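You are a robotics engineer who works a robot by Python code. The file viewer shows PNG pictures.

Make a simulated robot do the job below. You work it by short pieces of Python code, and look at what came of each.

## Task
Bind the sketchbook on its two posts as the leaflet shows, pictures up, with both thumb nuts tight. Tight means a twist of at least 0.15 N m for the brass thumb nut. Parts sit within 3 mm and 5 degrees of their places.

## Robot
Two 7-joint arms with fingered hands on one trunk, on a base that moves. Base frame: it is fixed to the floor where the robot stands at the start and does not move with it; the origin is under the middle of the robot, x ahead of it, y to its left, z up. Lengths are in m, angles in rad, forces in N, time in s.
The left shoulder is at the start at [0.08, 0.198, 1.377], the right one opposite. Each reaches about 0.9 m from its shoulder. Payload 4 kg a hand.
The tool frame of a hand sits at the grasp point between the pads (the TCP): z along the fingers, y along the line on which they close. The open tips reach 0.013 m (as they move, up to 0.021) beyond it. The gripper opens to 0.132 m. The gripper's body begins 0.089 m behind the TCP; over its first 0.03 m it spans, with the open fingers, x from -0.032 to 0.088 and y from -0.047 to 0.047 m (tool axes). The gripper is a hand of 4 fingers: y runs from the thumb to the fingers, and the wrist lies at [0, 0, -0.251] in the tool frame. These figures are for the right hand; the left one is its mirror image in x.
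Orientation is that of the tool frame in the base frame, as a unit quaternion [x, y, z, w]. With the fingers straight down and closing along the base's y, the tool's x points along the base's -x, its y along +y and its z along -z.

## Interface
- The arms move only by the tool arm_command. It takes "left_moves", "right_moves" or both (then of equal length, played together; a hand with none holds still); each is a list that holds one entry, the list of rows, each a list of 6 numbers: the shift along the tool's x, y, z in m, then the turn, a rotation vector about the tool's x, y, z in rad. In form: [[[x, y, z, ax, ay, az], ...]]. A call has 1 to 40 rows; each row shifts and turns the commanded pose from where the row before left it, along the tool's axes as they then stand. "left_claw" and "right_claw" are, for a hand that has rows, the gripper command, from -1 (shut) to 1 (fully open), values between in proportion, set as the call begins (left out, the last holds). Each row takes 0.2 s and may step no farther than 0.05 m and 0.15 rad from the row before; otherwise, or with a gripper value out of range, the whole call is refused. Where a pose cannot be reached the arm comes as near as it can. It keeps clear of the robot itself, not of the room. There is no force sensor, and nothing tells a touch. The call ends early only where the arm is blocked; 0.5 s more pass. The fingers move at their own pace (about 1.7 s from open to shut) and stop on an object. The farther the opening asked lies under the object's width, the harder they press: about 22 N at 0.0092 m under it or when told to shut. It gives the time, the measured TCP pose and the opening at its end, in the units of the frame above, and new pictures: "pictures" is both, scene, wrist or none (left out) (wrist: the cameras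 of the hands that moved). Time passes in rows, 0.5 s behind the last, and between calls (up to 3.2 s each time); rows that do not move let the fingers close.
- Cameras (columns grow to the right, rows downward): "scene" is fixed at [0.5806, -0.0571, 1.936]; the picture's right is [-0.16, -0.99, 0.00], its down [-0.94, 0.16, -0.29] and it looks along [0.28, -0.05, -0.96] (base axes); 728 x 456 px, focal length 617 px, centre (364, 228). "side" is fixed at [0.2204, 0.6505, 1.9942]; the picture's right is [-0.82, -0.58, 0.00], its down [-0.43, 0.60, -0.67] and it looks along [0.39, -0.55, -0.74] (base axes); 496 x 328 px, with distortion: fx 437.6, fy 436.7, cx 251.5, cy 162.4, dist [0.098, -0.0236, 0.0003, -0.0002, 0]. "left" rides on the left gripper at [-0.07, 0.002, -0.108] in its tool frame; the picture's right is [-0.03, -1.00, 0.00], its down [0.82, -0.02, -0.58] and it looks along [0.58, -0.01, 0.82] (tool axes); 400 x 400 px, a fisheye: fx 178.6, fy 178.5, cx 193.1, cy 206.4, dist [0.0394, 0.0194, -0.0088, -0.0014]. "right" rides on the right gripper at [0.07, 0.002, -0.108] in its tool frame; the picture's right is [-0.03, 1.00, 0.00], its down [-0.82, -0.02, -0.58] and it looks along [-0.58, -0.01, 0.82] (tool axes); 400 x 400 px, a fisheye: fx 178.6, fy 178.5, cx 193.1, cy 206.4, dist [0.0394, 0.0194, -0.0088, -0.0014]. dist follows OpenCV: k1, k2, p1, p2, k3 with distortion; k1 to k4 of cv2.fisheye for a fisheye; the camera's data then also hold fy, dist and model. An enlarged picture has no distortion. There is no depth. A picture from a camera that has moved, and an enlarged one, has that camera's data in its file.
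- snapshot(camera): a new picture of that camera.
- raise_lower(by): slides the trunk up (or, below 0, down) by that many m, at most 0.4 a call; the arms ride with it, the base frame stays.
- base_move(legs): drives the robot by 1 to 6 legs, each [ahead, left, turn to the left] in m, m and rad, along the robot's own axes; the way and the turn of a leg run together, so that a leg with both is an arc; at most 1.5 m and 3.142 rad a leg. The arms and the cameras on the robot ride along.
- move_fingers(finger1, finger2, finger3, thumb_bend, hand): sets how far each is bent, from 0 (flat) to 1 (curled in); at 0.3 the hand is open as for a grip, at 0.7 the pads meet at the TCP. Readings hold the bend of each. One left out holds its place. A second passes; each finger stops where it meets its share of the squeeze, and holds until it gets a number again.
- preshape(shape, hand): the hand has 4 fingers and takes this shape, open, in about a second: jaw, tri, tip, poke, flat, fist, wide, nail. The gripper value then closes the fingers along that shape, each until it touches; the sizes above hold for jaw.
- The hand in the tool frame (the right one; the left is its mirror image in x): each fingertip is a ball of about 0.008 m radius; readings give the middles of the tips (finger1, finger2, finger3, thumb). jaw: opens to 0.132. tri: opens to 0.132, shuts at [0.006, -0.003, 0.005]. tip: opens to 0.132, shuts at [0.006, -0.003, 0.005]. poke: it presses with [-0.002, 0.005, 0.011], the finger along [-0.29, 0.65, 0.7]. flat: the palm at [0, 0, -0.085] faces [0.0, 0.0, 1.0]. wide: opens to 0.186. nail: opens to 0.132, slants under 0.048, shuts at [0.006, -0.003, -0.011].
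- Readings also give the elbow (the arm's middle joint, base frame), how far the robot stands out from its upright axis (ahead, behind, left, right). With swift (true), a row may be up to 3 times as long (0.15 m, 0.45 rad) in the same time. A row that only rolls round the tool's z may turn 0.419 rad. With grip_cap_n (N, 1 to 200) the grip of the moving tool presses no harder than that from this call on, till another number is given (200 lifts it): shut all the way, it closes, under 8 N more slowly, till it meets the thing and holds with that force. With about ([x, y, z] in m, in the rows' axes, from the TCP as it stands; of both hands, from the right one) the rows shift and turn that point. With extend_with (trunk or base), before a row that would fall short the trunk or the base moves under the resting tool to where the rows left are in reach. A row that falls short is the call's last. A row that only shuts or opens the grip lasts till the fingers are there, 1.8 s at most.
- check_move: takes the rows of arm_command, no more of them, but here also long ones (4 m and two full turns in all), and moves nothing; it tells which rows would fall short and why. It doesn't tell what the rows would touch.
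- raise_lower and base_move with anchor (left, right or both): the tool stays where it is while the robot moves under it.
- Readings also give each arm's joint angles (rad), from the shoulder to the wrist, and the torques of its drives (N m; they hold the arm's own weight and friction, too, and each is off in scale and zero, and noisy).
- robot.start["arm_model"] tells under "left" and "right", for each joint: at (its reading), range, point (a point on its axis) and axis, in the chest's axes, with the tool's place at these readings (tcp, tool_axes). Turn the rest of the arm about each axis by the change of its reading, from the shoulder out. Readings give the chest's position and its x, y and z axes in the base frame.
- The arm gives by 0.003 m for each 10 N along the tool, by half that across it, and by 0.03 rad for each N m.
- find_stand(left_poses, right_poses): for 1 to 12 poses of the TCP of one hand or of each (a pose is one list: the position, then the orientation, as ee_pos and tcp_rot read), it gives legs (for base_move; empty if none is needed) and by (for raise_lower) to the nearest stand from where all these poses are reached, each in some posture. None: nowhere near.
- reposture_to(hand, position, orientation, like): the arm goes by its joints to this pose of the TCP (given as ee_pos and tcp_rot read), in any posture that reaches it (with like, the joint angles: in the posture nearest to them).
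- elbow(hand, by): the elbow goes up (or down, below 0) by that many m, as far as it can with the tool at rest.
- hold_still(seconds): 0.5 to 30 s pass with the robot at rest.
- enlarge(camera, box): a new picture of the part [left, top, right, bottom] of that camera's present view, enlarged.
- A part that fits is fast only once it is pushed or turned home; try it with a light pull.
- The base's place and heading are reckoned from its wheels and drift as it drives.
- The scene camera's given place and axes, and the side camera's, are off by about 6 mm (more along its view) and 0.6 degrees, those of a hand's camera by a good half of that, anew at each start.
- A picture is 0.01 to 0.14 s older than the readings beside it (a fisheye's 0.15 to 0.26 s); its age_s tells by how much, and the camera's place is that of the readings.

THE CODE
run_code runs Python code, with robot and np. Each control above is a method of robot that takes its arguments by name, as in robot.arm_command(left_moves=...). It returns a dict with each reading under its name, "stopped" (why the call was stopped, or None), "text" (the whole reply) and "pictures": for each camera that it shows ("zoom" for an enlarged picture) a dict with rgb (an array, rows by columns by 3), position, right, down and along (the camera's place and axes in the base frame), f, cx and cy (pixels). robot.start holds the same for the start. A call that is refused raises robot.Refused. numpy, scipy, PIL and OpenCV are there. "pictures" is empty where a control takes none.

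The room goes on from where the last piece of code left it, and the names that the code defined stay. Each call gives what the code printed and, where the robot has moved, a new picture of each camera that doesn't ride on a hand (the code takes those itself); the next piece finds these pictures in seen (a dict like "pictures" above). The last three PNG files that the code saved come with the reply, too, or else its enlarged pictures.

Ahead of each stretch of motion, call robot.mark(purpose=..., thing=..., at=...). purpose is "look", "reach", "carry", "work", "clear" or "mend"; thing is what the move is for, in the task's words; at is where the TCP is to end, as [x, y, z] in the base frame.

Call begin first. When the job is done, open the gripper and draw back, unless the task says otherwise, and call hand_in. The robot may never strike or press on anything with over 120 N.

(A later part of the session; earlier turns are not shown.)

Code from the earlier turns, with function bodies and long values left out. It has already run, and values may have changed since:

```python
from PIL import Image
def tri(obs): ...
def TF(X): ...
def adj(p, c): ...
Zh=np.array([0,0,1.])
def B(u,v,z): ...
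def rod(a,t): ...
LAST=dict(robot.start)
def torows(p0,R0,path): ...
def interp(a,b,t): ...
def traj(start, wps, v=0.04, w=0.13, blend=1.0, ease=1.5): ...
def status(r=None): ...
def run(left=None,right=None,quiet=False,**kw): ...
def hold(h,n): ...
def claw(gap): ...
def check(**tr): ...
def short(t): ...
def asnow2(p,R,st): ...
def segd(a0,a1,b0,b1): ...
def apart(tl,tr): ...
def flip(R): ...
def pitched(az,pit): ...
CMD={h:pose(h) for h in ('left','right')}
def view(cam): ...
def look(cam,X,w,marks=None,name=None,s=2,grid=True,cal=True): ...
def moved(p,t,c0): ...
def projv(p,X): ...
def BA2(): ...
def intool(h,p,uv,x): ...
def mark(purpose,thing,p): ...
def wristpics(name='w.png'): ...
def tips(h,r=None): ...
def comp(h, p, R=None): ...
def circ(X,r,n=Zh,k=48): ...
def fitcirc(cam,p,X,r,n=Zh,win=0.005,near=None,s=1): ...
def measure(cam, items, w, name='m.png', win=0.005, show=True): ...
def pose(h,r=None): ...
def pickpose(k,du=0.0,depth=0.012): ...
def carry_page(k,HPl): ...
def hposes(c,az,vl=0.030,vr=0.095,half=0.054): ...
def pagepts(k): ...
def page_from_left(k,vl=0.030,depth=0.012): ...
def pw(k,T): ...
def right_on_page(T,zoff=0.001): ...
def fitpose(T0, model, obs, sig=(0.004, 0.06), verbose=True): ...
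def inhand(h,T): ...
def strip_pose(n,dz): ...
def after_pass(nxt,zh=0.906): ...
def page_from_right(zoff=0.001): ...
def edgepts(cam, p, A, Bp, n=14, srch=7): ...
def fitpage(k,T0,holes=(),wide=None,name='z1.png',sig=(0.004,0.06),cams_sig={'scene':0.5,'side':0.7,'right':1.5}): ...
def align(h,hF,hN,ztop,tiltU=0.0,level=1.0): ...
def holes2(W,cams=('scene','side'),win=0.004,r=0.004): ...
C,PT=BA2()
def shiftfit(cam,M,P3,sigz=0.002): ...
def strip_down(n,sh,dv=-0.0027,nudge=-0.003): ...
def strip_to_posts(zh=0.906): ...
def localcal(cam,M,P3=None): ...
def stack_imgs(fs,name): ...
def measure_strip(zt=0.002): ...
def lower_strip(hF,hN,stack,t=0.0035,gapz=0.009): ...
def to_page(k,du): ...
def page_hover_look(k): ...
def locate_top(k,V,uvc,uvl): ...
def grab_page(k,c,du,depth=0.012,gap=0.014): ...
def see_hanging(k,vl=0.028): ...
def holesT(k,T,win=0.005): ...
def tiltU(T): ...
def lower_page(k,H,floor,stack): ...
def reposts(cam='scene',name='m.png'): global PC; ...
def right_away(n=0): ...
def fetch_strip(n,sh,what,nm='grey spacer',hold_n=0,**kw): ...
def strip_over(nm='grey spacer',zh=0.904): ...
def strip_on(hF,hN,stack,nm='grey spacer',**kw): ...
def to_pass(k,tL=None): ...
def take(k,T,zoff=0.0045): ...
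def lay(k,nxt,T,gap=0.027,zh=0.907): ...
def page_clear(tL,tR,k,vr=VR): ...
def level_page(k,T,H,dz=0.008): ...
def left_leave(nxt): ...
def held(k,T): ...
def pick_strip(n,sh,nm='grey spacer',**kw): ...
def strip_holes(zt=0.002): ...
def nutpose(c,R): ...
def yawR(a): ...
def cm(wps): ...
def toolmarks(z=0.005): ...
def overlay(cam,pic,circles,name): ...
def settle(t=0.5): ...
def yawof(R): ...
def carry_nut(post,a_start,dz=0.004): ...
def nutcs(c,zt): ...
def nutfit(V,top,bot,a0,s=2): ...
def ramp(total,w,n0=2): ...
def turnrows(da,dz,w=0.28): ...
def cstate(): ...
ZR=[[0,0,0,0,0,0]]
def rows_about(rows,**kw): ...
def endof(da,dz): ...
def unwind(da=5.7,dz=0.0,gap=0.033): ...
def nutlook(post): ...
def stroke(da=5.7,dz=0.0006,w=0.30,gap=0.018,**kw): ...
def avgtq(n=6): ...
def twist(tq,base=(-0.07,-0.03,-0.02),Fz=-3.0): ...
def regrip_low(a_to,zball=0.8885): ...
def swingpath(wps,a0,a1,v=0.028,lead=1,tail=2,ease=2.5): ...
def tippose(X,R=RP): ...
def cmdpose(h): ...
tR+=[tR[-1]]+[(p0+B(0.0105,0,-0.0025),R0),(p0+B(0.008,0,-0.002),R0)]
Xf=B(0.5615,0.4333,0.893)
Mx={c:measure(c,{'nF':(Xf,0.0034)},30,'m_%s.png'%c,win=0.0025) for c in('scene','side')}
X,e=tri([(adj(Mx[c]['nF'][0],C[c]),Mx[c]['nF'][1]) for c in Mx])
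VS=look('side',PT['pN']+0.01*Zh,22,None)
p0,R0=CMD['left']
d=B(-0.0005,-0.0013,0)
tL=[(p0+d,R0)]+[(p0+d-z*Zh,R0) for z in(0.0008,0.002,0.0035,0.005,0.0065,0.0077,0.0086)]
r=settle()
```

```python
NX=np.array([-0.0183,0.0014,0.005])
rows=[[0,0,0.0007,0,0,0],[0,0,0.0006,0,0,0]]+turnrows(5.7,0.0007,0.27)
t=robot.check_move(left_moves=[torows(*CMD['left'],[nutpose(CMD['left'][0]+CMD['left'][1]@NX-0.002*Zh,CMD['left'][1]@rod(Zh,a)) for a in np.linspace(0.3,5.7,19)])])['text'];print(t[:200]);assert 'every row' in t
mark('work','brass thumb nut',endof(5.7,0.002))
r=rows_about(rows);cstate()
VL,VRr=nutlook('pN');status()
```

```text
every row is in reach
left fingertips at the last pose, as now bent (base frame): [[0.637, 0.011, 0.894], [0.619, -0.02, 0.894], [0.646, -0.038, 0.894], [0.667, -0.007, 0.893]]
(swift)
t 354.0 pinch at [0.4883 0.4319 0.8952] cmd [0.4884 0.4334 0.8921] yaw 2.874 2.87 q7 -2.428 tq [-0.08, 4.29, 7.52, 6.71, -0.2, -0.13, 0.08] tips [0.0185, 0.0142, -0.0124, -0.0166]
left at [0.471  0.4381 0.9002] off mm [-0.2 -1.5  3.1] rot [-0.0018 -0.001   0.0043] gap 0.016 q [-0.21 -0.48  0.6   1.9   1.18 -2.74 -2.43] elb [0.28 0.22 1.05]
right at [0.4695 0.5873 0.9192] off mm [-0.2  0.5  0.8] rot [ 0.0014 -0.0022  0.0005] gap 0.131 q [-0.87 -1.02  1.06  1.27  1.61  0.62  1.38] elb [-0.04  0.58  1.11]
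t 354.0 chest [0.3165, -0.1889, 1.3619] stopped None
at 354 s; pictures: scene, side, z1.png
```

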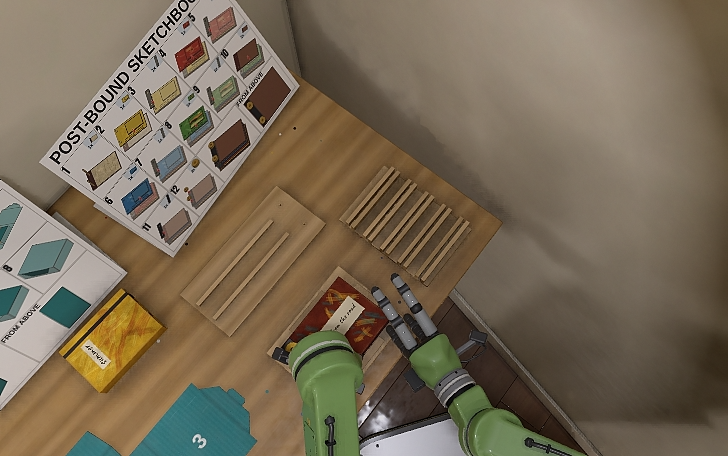

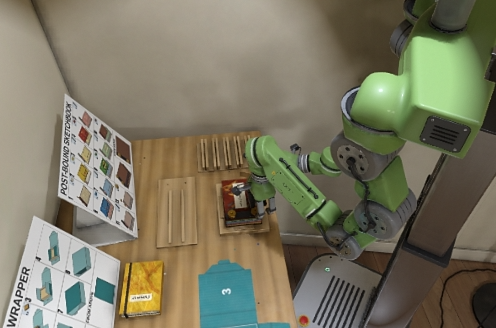

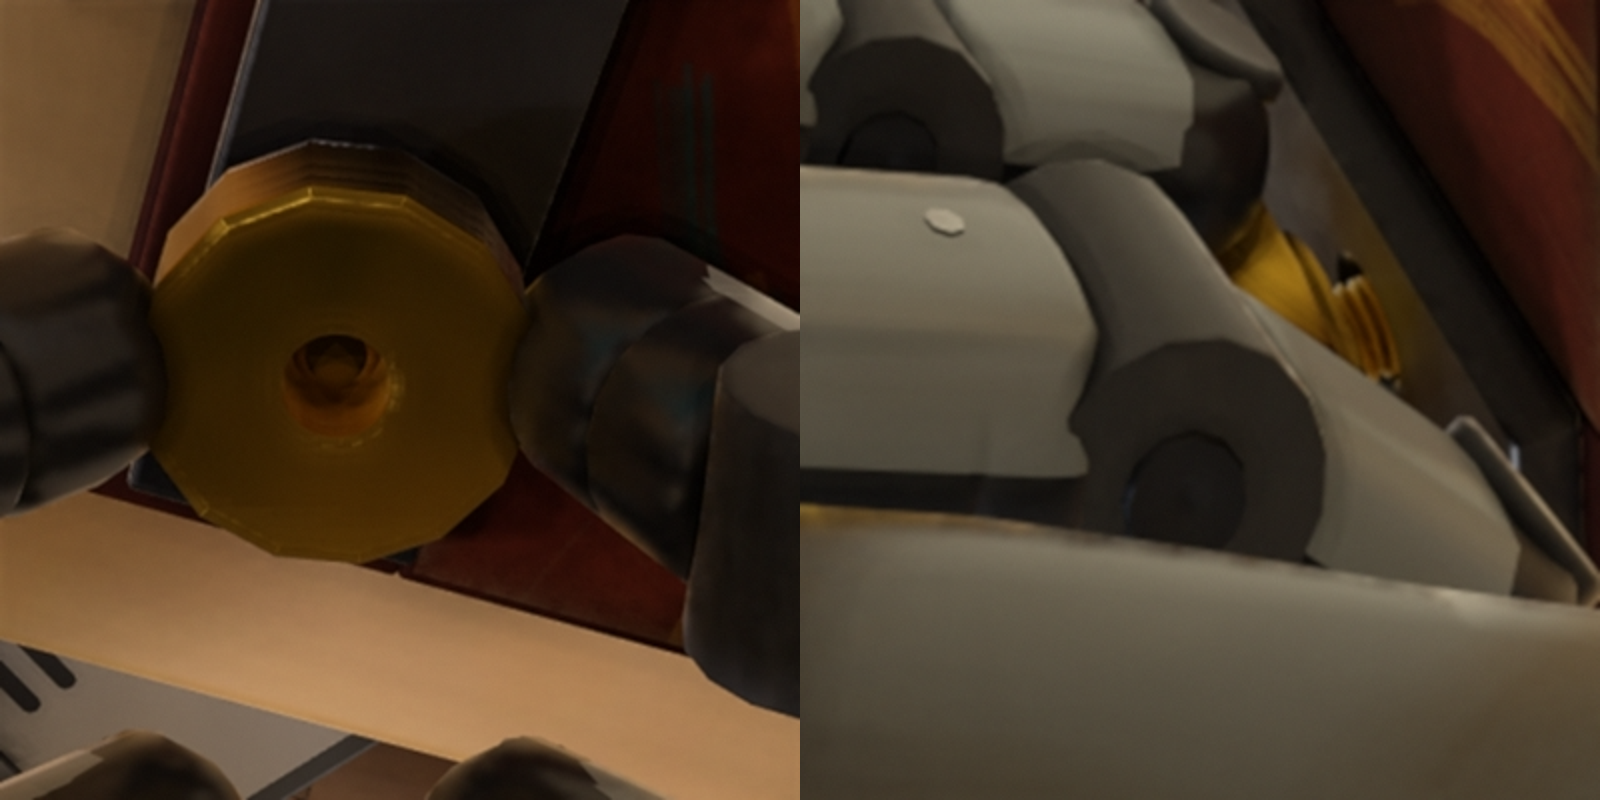

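```python
def zpinch(): p,R=pose('left');return (p+R@NX)[2]
def unwind2(zt,da=5.7,shift=(0,0),gap=0.033):
    dz=zpinch()-zt;mark('reach','brass thumb nut',endof(-da,dz))
    r=rows_about(ZR+[[shift[0],shift[1],0,0,0,0]]*(1 if any(shift) else 0)+turnrows(-da,dz,0.40),left_claw=claw(gap));cstate();return r
NX=np.array([-0.0183,0.0,0.005])
r=unwind2(0.8928,shift=(0,0.0014))
a1,b1=nutlook('pN')
r=stroke(dz=0.0006)
a2,b2=nutlook('pN')
Image.fromarray(np.vstack([np.hstack([np.array(a['im']),np.array(b['im'])]) for a,b in((a1,b1),(a2,b2))])).save('z1.png')
```

```text
(swift)
t 359.1 pinch at [0.4886 0.4321 0.892 ] cmd [0.4884 0.4334 0.8897] yaw -2.829 -2.83 q7 2.815 tq [0.04, 1.54, 9.3, 6.98, -0.13, 0.1, 0.03] tips [0.0251, 0.024, -0.0238, -0.0245]
(swift)
t 364.6 pinch at [0.4878 0.4318 0.8909] cmd [0.4884 0.4334 0.8891] yaw 2.876 2.87 q7 -2.477 tq [0.24, 3.21, 8.1, 6.28, 0.11, 0.03, -0.03] tips [0.0169, 0.0148, -0.0145, -0.0176]
at 365 s; pictures: scene, side, z1.png
```

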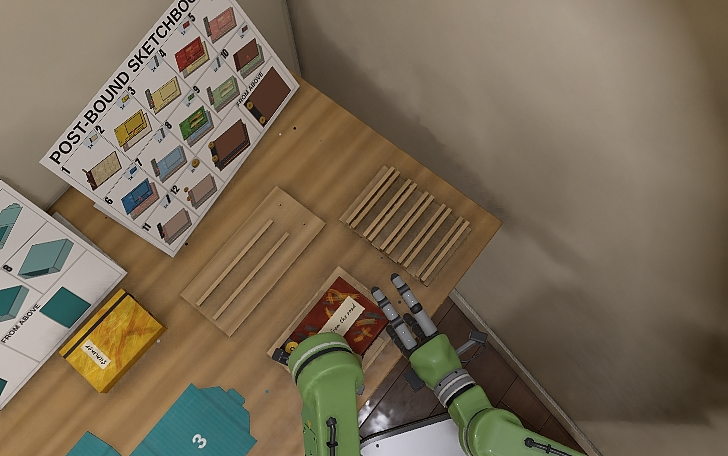

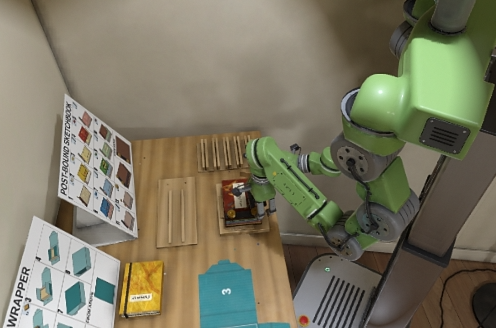

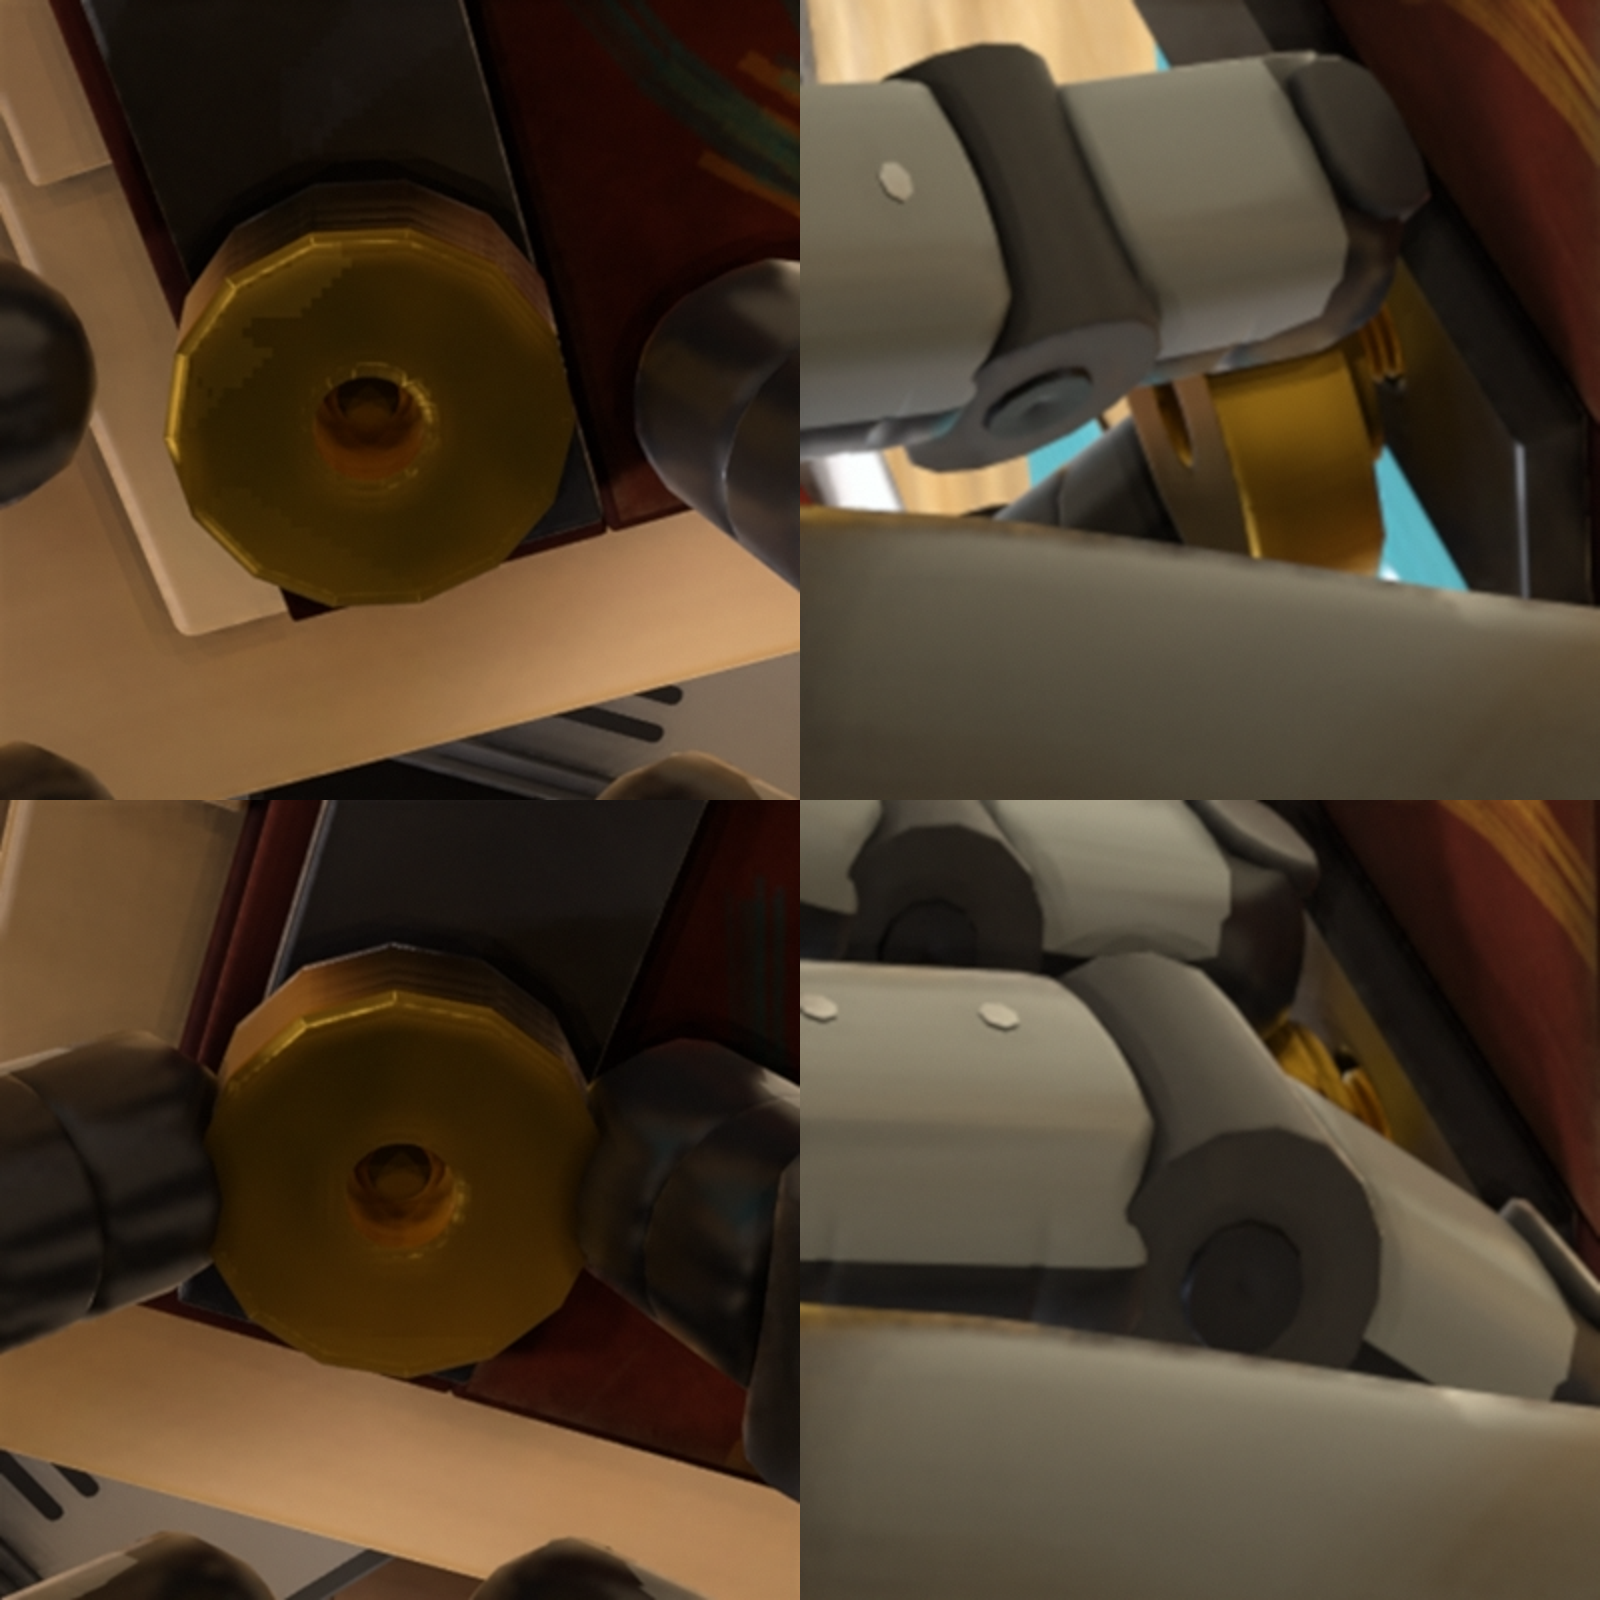

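```python
r=unwind2(0.8921);r=stroke(dz=0.0005)
a1,b1=nutlook('pN')
r=unwind2(0.8921);r=stroke(dz=0.0005)
a2,b2=nutlook('pN')
Image.fromarray(np.vstack([np.hstack([np.array(a['im']),np.array(b['im'])]) for a,b in((a1,b1),(a2,b2))])).save('z1.png')
```

```text
(swift)
t 369.5 pinch at [0.4895 0.4319 0.8933] cmd [0.4884 0.4334 0.8903] yaw -2.827 -2.83 q7 2.74 tq [-0.13, 1.32, 9.67, 6.16, 0.06, 0.02, -0.02] tips [0.0241, 0.0257, -0.0235, -0.0239]
(swift)
t 375.1 pinch at [0.4885 0.4326 0.8941] cmd [0.4884 0.4334 0.8898] yaw 2.879 2.87 q7 -2.553 tq [-0.43, 3.03, 9.03, 7.11, -0.25, 0.1, -0.02] tips [0.0191, 0.016, -0.0169, -0.0185]
(swift)
t 380.2 pinch at [0.4893 0.4318 0.8919] cmd [0.4884 0.4334 0.8878] yaw -2.827 -2.83 q7 2.742 tq [-0.36, 1.29, 10.1, 6.2, -0.19, 0.09, 0.09] tips [0.0247, 0.0244, -0.0252, -0.0251]
(swift)
t 385.5 pinch at [0.4888 0.4309 0.8922] cmd [0.4884 0.4334 0.8873] yaw 2.876 2.87 q7 -2.585 tq [-0.47, 2.45, 8.29, 6.22, -0.05, -0.22, 0.03] tips [0.0167, 0.0137, -0.0128, -0.0183]
at 385 s; pictures: scene, side, z1.png
```

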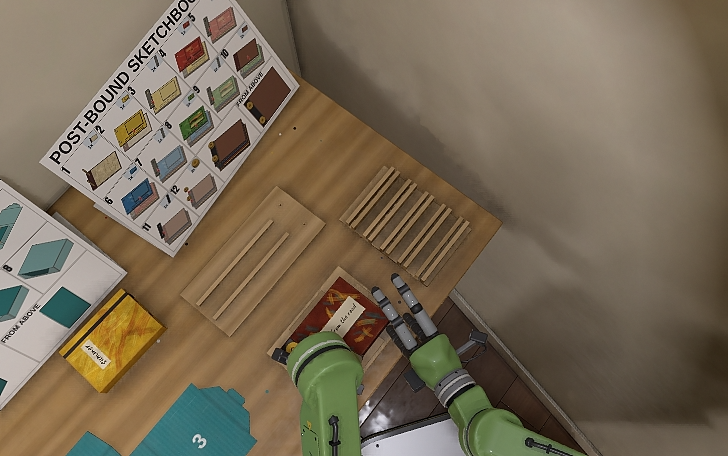

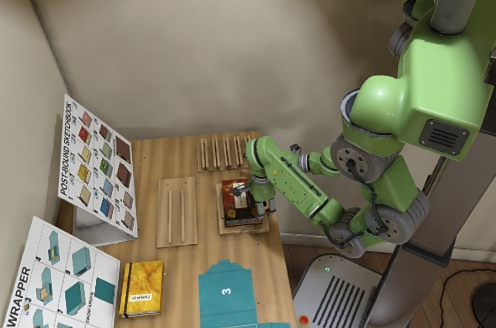

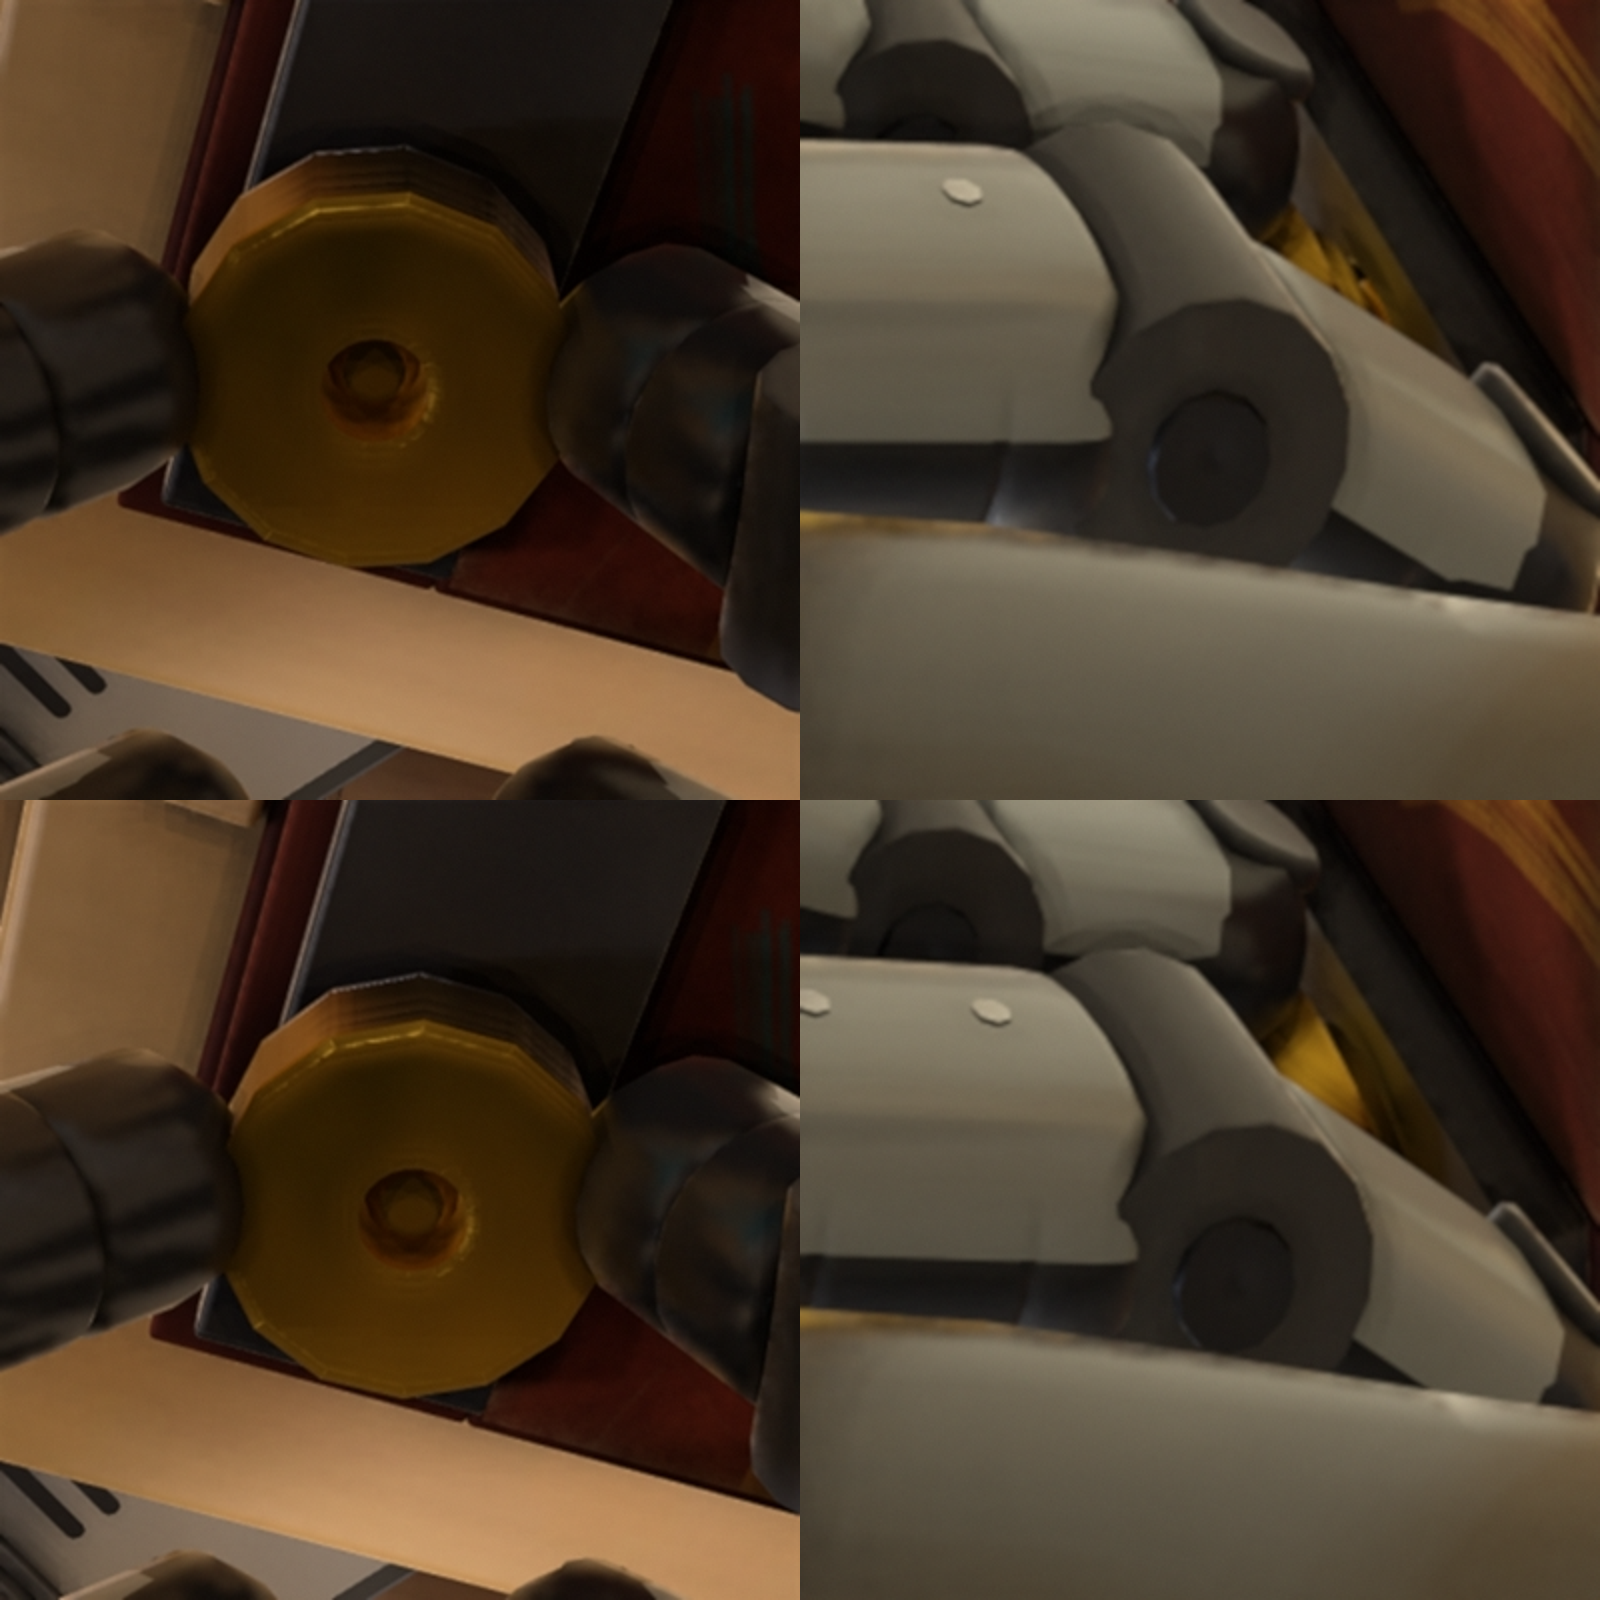

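```python
p0,R0=CMD['right']
for az,pit in[(10,60),(0,60),(-10,60),(-20,60),(-10,55)]:
    RH=pitched(az,pit);end=comp('right',B(0.527,0.555,0.897),RH);m_=interp((p0,R0),end,0.45)[1]
    tR=traj(CMD['right'],[(p0+B(-0.004,0,0.045),R0,0.02),(B(0.495,0.572,0.955),m_),(end[0]+0.015*Zh,RH),(end[0],RH,0.008)],v=0.025,w=0.11,ease=2)
    print(az,pit,len(tR),check(right=tR)[:150],apart(hold('left',len(tR)),tR).round(2)[-3:])
```

```text
10 60 13 every row is in reach
right  [0.11 0.1  0.1 ]
0 60 14 every row is in reach
right  [0.12 0.12 0.12]
-10 60 15 every row is in reach
right  [0.12 0.12 0.12]
-20 60 16 every row is in reach
right  [0.13 0.13 0.13]
-10 55 14 every row is in reach
right  [0.12 0.12 0.12]
at 385 s; pictures: scene, side
```

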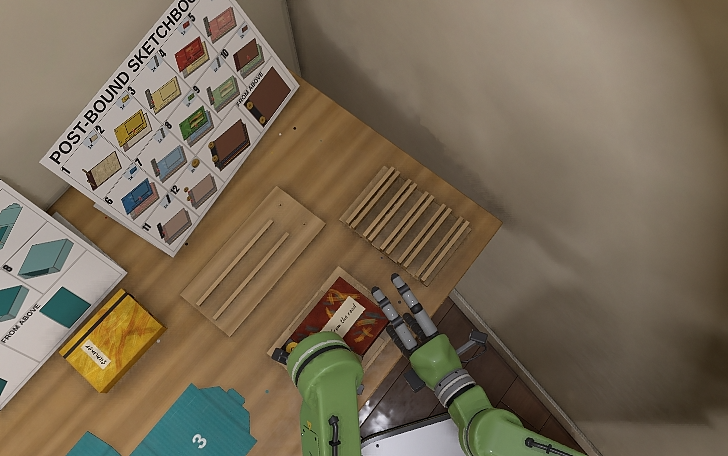

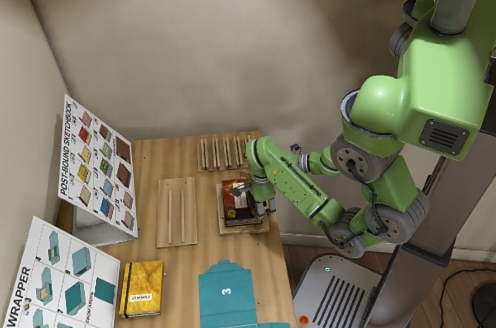

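```python
def orbit(da,dz,w,start=None):
    p,R=start or CMD['left'];c=p+R@NX;cum=np.cumsum(ramp(da,w))
    return [nutpose(c-dz*(x/da)*Zh,R@rod(Zh,x)) for x in cum]
RH=pitched(-15,58);p0,R0=CMD['right']
tL=hold('left',3)+orbit(-5.7,zpinch()-0.8921,0.38)
tR=traj(CMD['right'],[(p0+B(-0.008,0,0.008),R0,0.008),(p0+B(-0.004,0,0.05),pitched(14,22))],v=0.016,ease=2);tR=hold('right',len(tL)-len(tR))+tR
t=check(left=tL,right=tR);assert 'every row' in t
mark('reach','brass thumb nut',tL[-1][0])
r=run(left=tL,right=tR,left_claw=claw(0.033),swift=True,quiet=True);cstate()
p0,R0=CMD['right'];end=comp('right',B(0.527,0.555,0.896),RH);m_=interp((p0,R0),end,0.6)[1]
tR=traj(CMD['right'],[(B(0.505,0.568,0.95),m_),(end[0]+0.015*Zh,RH),(end[0],RH,0.006)],v=0.02,w=0.11,ease=2)
t=check(right=tR);assert 'every row' in t;print(len(tR))
mark('reach','sketchbook',B(0.527,0.555,0.89))
r=run(right=tR,right_claw=-1.0,grip_cap_n=20,quiet=True);r=settle();status();print([TF(t).round(4) for t in tips('right')],r['right_joint torques'])
look('right',B(0.527,0.555,0.88),120,None,'z2.png')
VL=look('left',toolmarks()['mid'],70,None,'z1.png')
```

```text
t 390.7 pinch at [0.4888 0.4315 0.8923] cmd [0.4884 0.4334 0.8873] yaw -2.825 -2.83 q7 2.74 tq [0.31, 1.22, 9.62, 6.55, -0.07, 0.02, -0.04] tips [0.0257, 0.0237, -0.0242, -0.0252]
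12
left at [0.4727 0.4256 0.8977] off mm [ 1.7 -2.2  5.4] rot [ 0.0004 -0.002   0.0085] gap 0.0319 q [-0.18 -1.16  1.62  1.21  0.69 -2.06  2.75] elb [0.26 0.21 1.15]
right at [0.53   0.5544 0.8975] off mm [1.6 1.3 0.5] rot [-0.0064 -0.0075 -0.0021] gap 0.0353 q [-0.53 -0.43  0.89  1.37  2.88  1.57 -0.82] elb [0.1  0.56 1.07]
t 394.1 chest [0.317, -0.1902, 1.3546] stopped None
[array([0.5215, 0.5745, 0.8838]), array([0.5122, 0.5394, 0.8831]), array([0.548 , 0.5315, 0.9059]), array([0.5613, 0.5659, 0.9086])] [0.23, 5.42, 9.43, 7.25, 0.05, -0.42, -0.01]
at 395 s; pictures: scene, side, z2.png, z1.png
```

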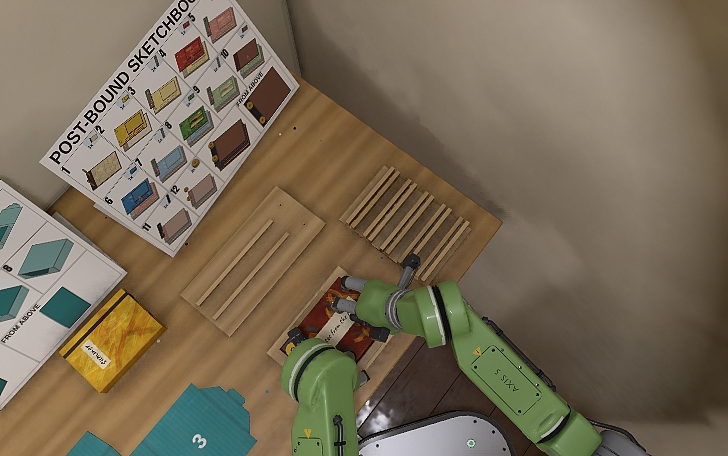

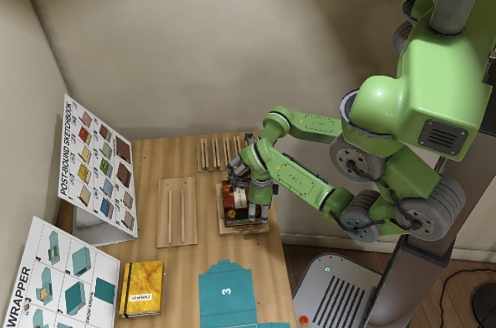

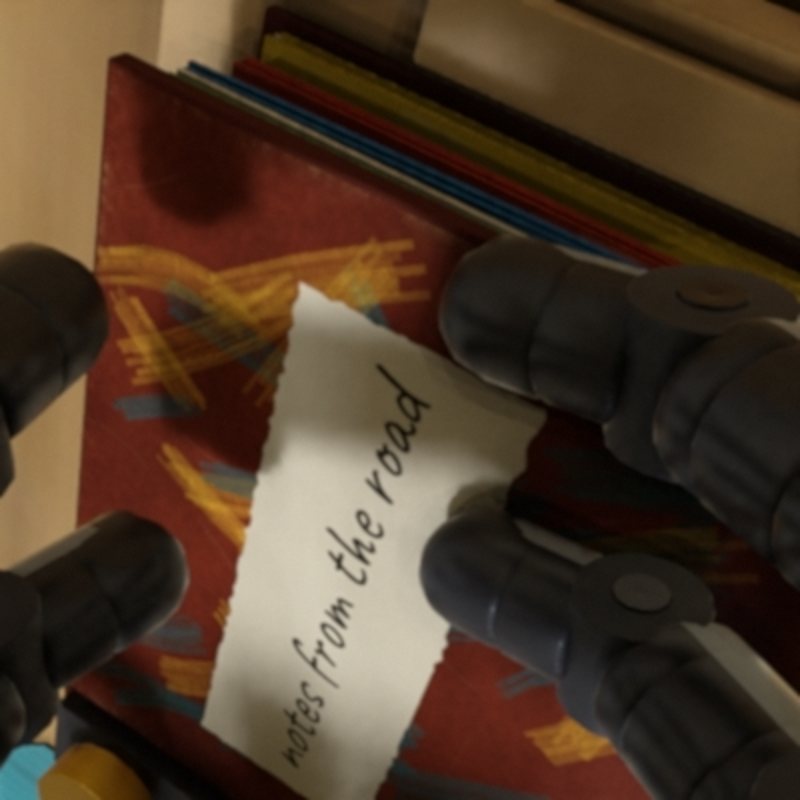

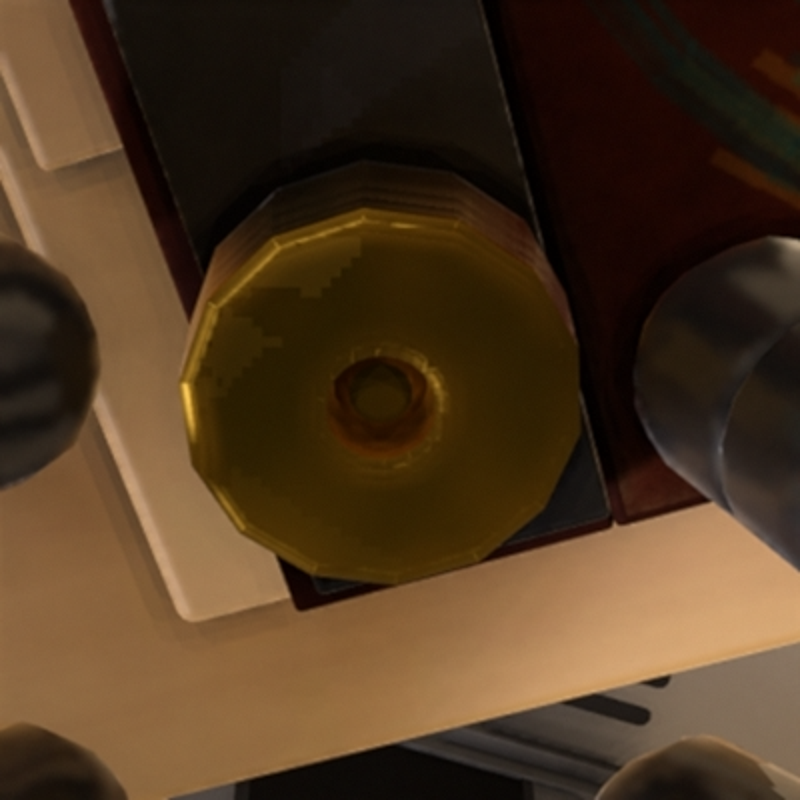

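```python
r=settle();print(r['right_finger_gap'],[TF(t).round(4) for t in tips('right')],r['right_joint torques'],r['right_bend'])
V90=look('left',toolmarks()['mid'],90,None,'z1.png');V70=look('left',toolmarks()['mid'],70,None);print(V90['f'],V70['f'],V90['f']/V70['f'])
look('right',B(0.527,0.555,0.88),120,None,'z2.png');cstate()
```

```text
0.0 [array([0.5304, 0.5722, 0.8879]), array([0.5219, 0.5381, 0.8892]), array([0.5308, 0.5344, 0.8961]), array([0.5419, 0.5707, 0.8966])] [0.36, 6.53, 10.98, 8.08, -0.04, -0.38, -0.06] [0.71, 0.7, 0.7, 0.7]
733.2 961.1 0.7628758713973572
t 395.7 pinch at [0.4904 0.4315 0.8926] cmd [0.4884 0.4334 0.8873] yaw -2.821 -2.83 q7 2.751 tq [0.36, 1.36, 9.52, 7.03, -0.06, 0.04, -0.03] tips [0.0257, 0.0237, -0.0242, -0.0252]
at 396 s; pictures: scene, side, z1.png, z2.png
```

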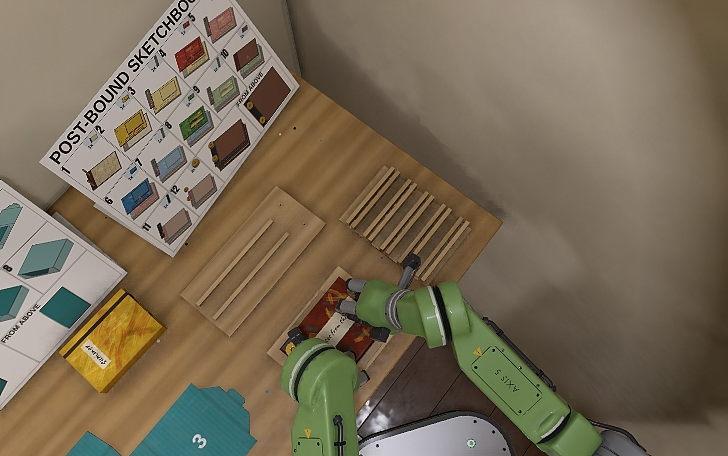

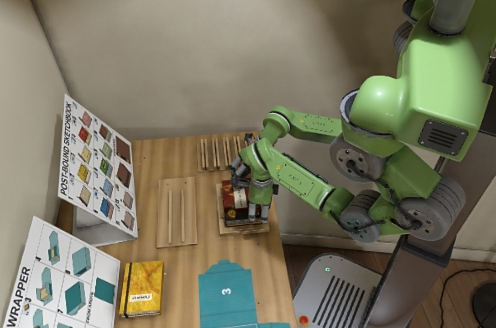

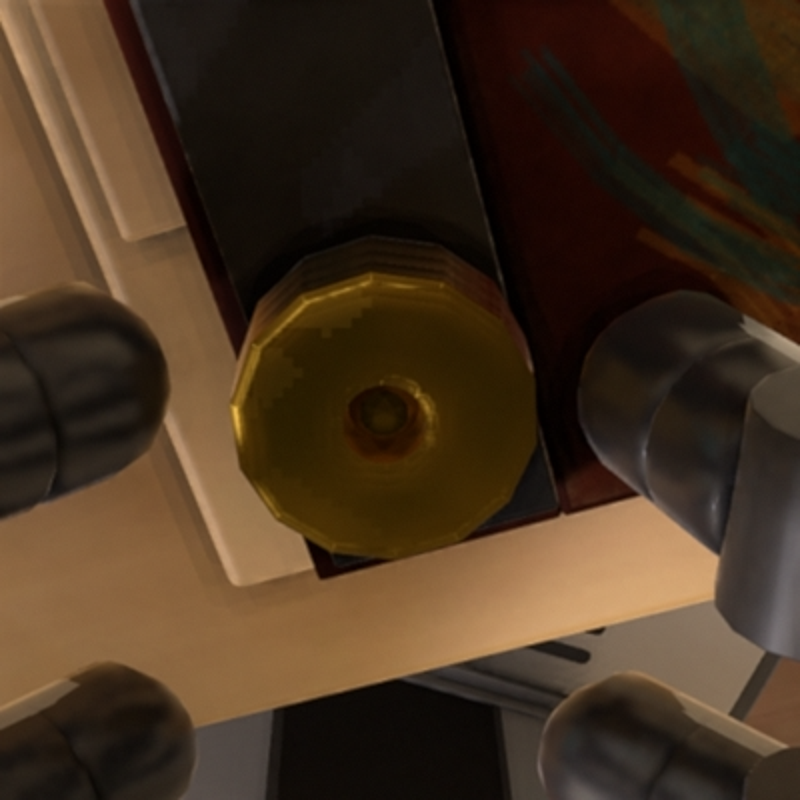

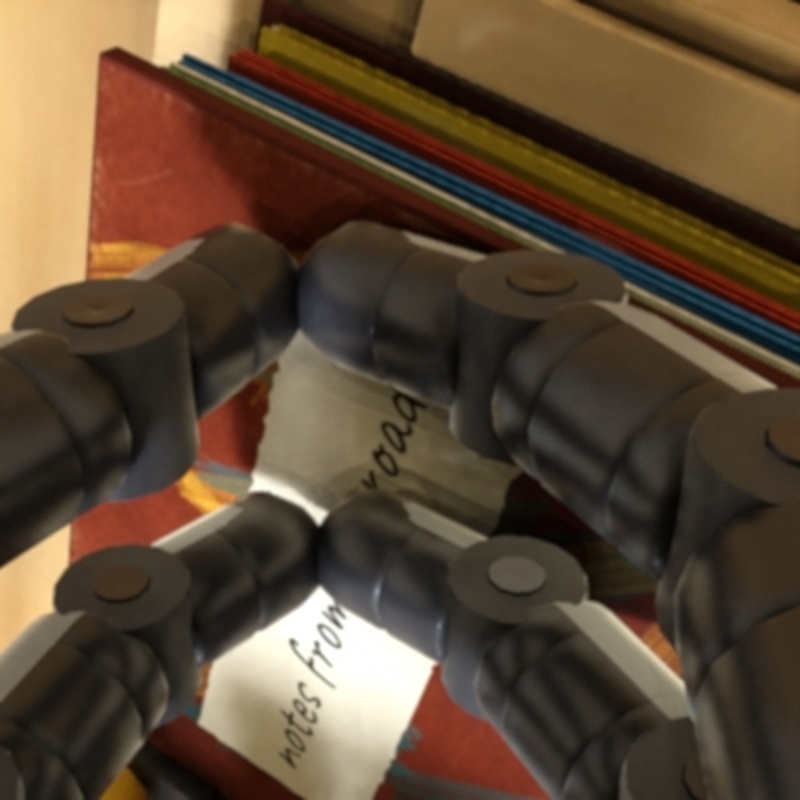

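```python
tqr0=np.array(LAST['right_joint torques']);p0,R0=CMD['right'];pl,Rl=CMD['left']
tR=[(p0-z*Zh,R0) for z in(0.002,0.0042,0.006,0.0073,0.0083)]
tL=[(pl+Rl@np.array([0.0025,-0.0008,0])*k,Rl) for k in(0.3,0.7,1,1,1)]
mark('work','sketchbook',pose('right')[0]-0.006*Zh)
r=run(left=tL,right=tR,quiet=True);r=settle();status();cstate();print([TF(t).round(4) for t in tips('right')],tqr0,r['right_joint torques'])
V90=look('left',toolmarks()['mid'],90,None,'z1.png')
look('right',B(0.527,0.555,0.88),120,None,'z2.png');
```

```text
left at [0.4679 0.4258 0.8961] off mm [-0.5 -2.   3.8] rot [ 0.0004 -0.002   0.0085] gap 0.0319 q [-0.19 -1.11  1.53  1.29  0.72 -2.12  2.79] elb [0.26 0.2  1.14]
right at [0.5288 0.5533 0.8899] off mm [0.4 0.2 1.2] rot [ 0.0006 -0.0048 -0.0002] gap 0.0 q [-0.53 -0.36  0.75  1.46  2.88  1.57 -0.82] elb [0.1  0.56 1.05]
t 398.4 chest [0.3169, -0.1901, 1.3547] stopped None
t 398.4 pinch at [0.4853 0.4315 0.8911] cmd [0.4858 0.4334 0.8873] yaw -2.821 -2.83 q7 2.791 tq [0.34, 1.39, 9.61, 7.09, -0.06, 0.05, 0.01] tips [0.0257, 0.0237, -0.0242, -0.0252]
[array([0.5329, 0.5708, 0.8836]), array([0.524 , 0.5364, 0.8838]), array([0.5308, 0.5345, 0.8885]), array([0.5413, 0.569 , 0.8886])] [ 0.36  6.53 10.98  8.08 -0.04 -0.38 -0.06] [0.49, 4.78, 8.31, 6.13, -0.28, -0.11, -0.09]
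at 398 s; pictures: scene, side, z1.png, z2.png
```

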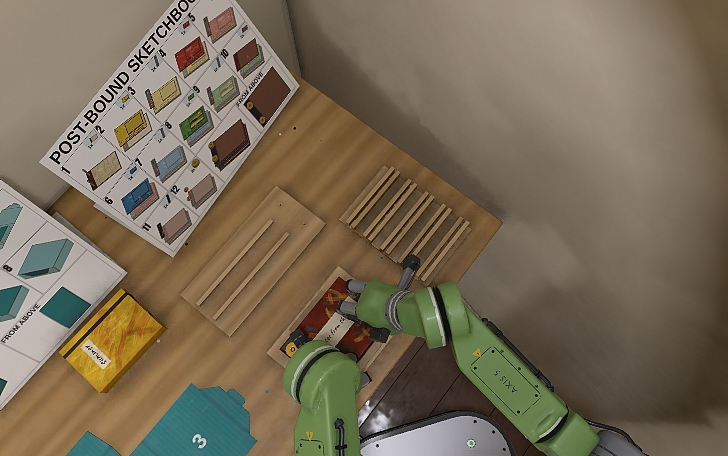

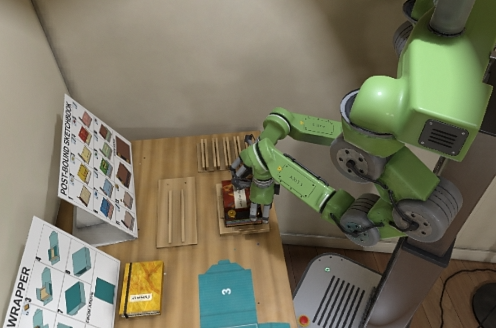

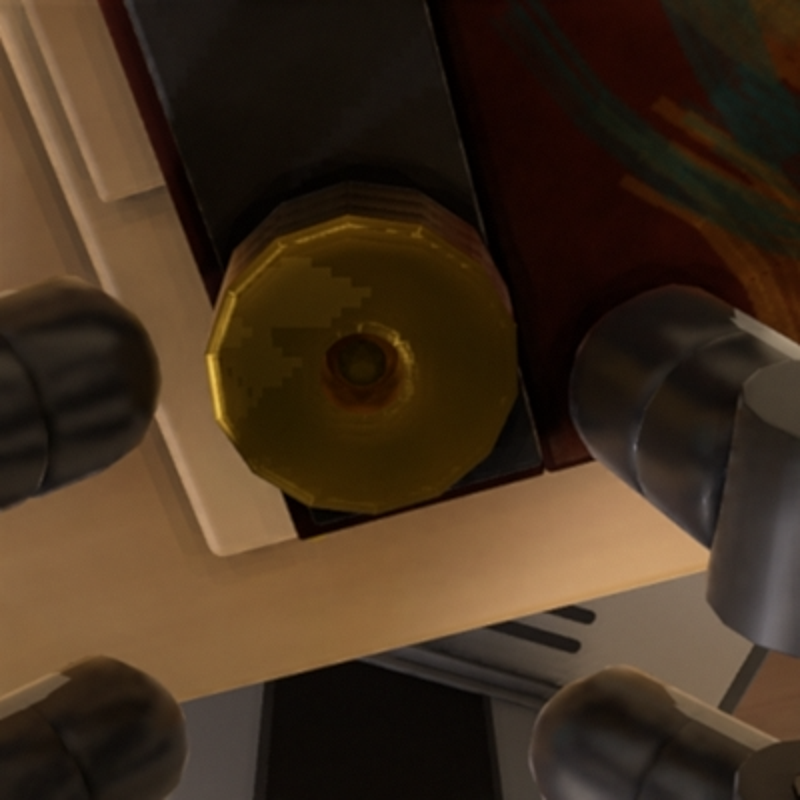

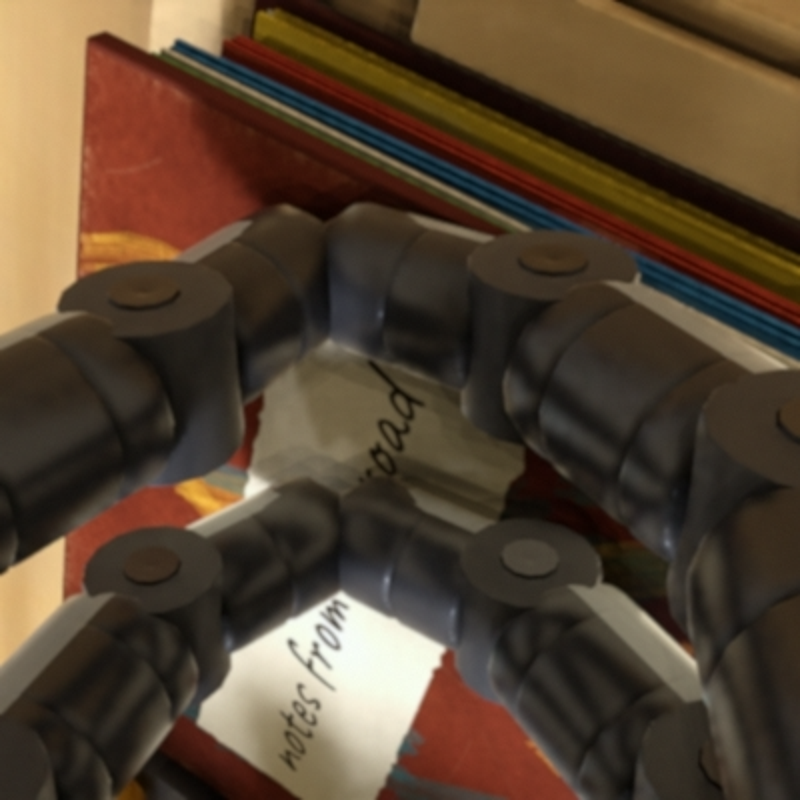

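```python
p0,R0=CMD['right'];pl,Rl=CMD['left']
tR=[(p0-z*Zh,R0) for z in(0.0013,0.0025)]
tL=[(pl+(B(0.0019,0.0002,0.0006))*k,Rl) for k in(0.5,1)]
mark('work','brass thumb nut',endof(2.6,0))
r=run(left=tL,right=tR,quiet=True);r=settle();cstate();print(r['right_joint torques'])
Va=look('left',toolmarks()['mid'],90,None)
r=rows_about(ZR*3+turnrows(2.6,0.0,0.25),left_claw=-1.0,grip_cap_n=200);r=settle();cstate();print(r['right_joint torques'])
Vb=look('left',toolmarks()['mid'],90,None)
Image.fromarray(np.hstack([np.array(Va['im']),np.array(Vb['im'])])).save('z1.png')
```

```text
t 399.8 pinch at [0.4872 0.4304 0.8926] cmd [0.4877 0.4336 0.8879] yaw -2.821 -2.83 q7 2.789 tq [0.15, 1.79, 9.74, 6.8, -0.1, -0.02, 0.05] tips [0.0257, 0.0237, -0.0242, -0.0252]
[0.73, 6.59, 9.92, 7.07, -0.16, -0.35, -0.07]
(swift)
t 404.4 pinch at [0.4882 0.4325 0.8922] cmd [0.4877 0.4336 0.8879] yaw -0.22 -0.23 q7 0.257 tq [-0.17, 3.29, 9.54, 6.98, 0.13, 0.33, 0.0] tips [0.0138, 0.0057, 0.0006, -0.0121]
[0.73, 5.67, 8.89, 6.55, -0.18, -0.14, -0.08]
at 404 s; pictures: scene, side, z1.png
```

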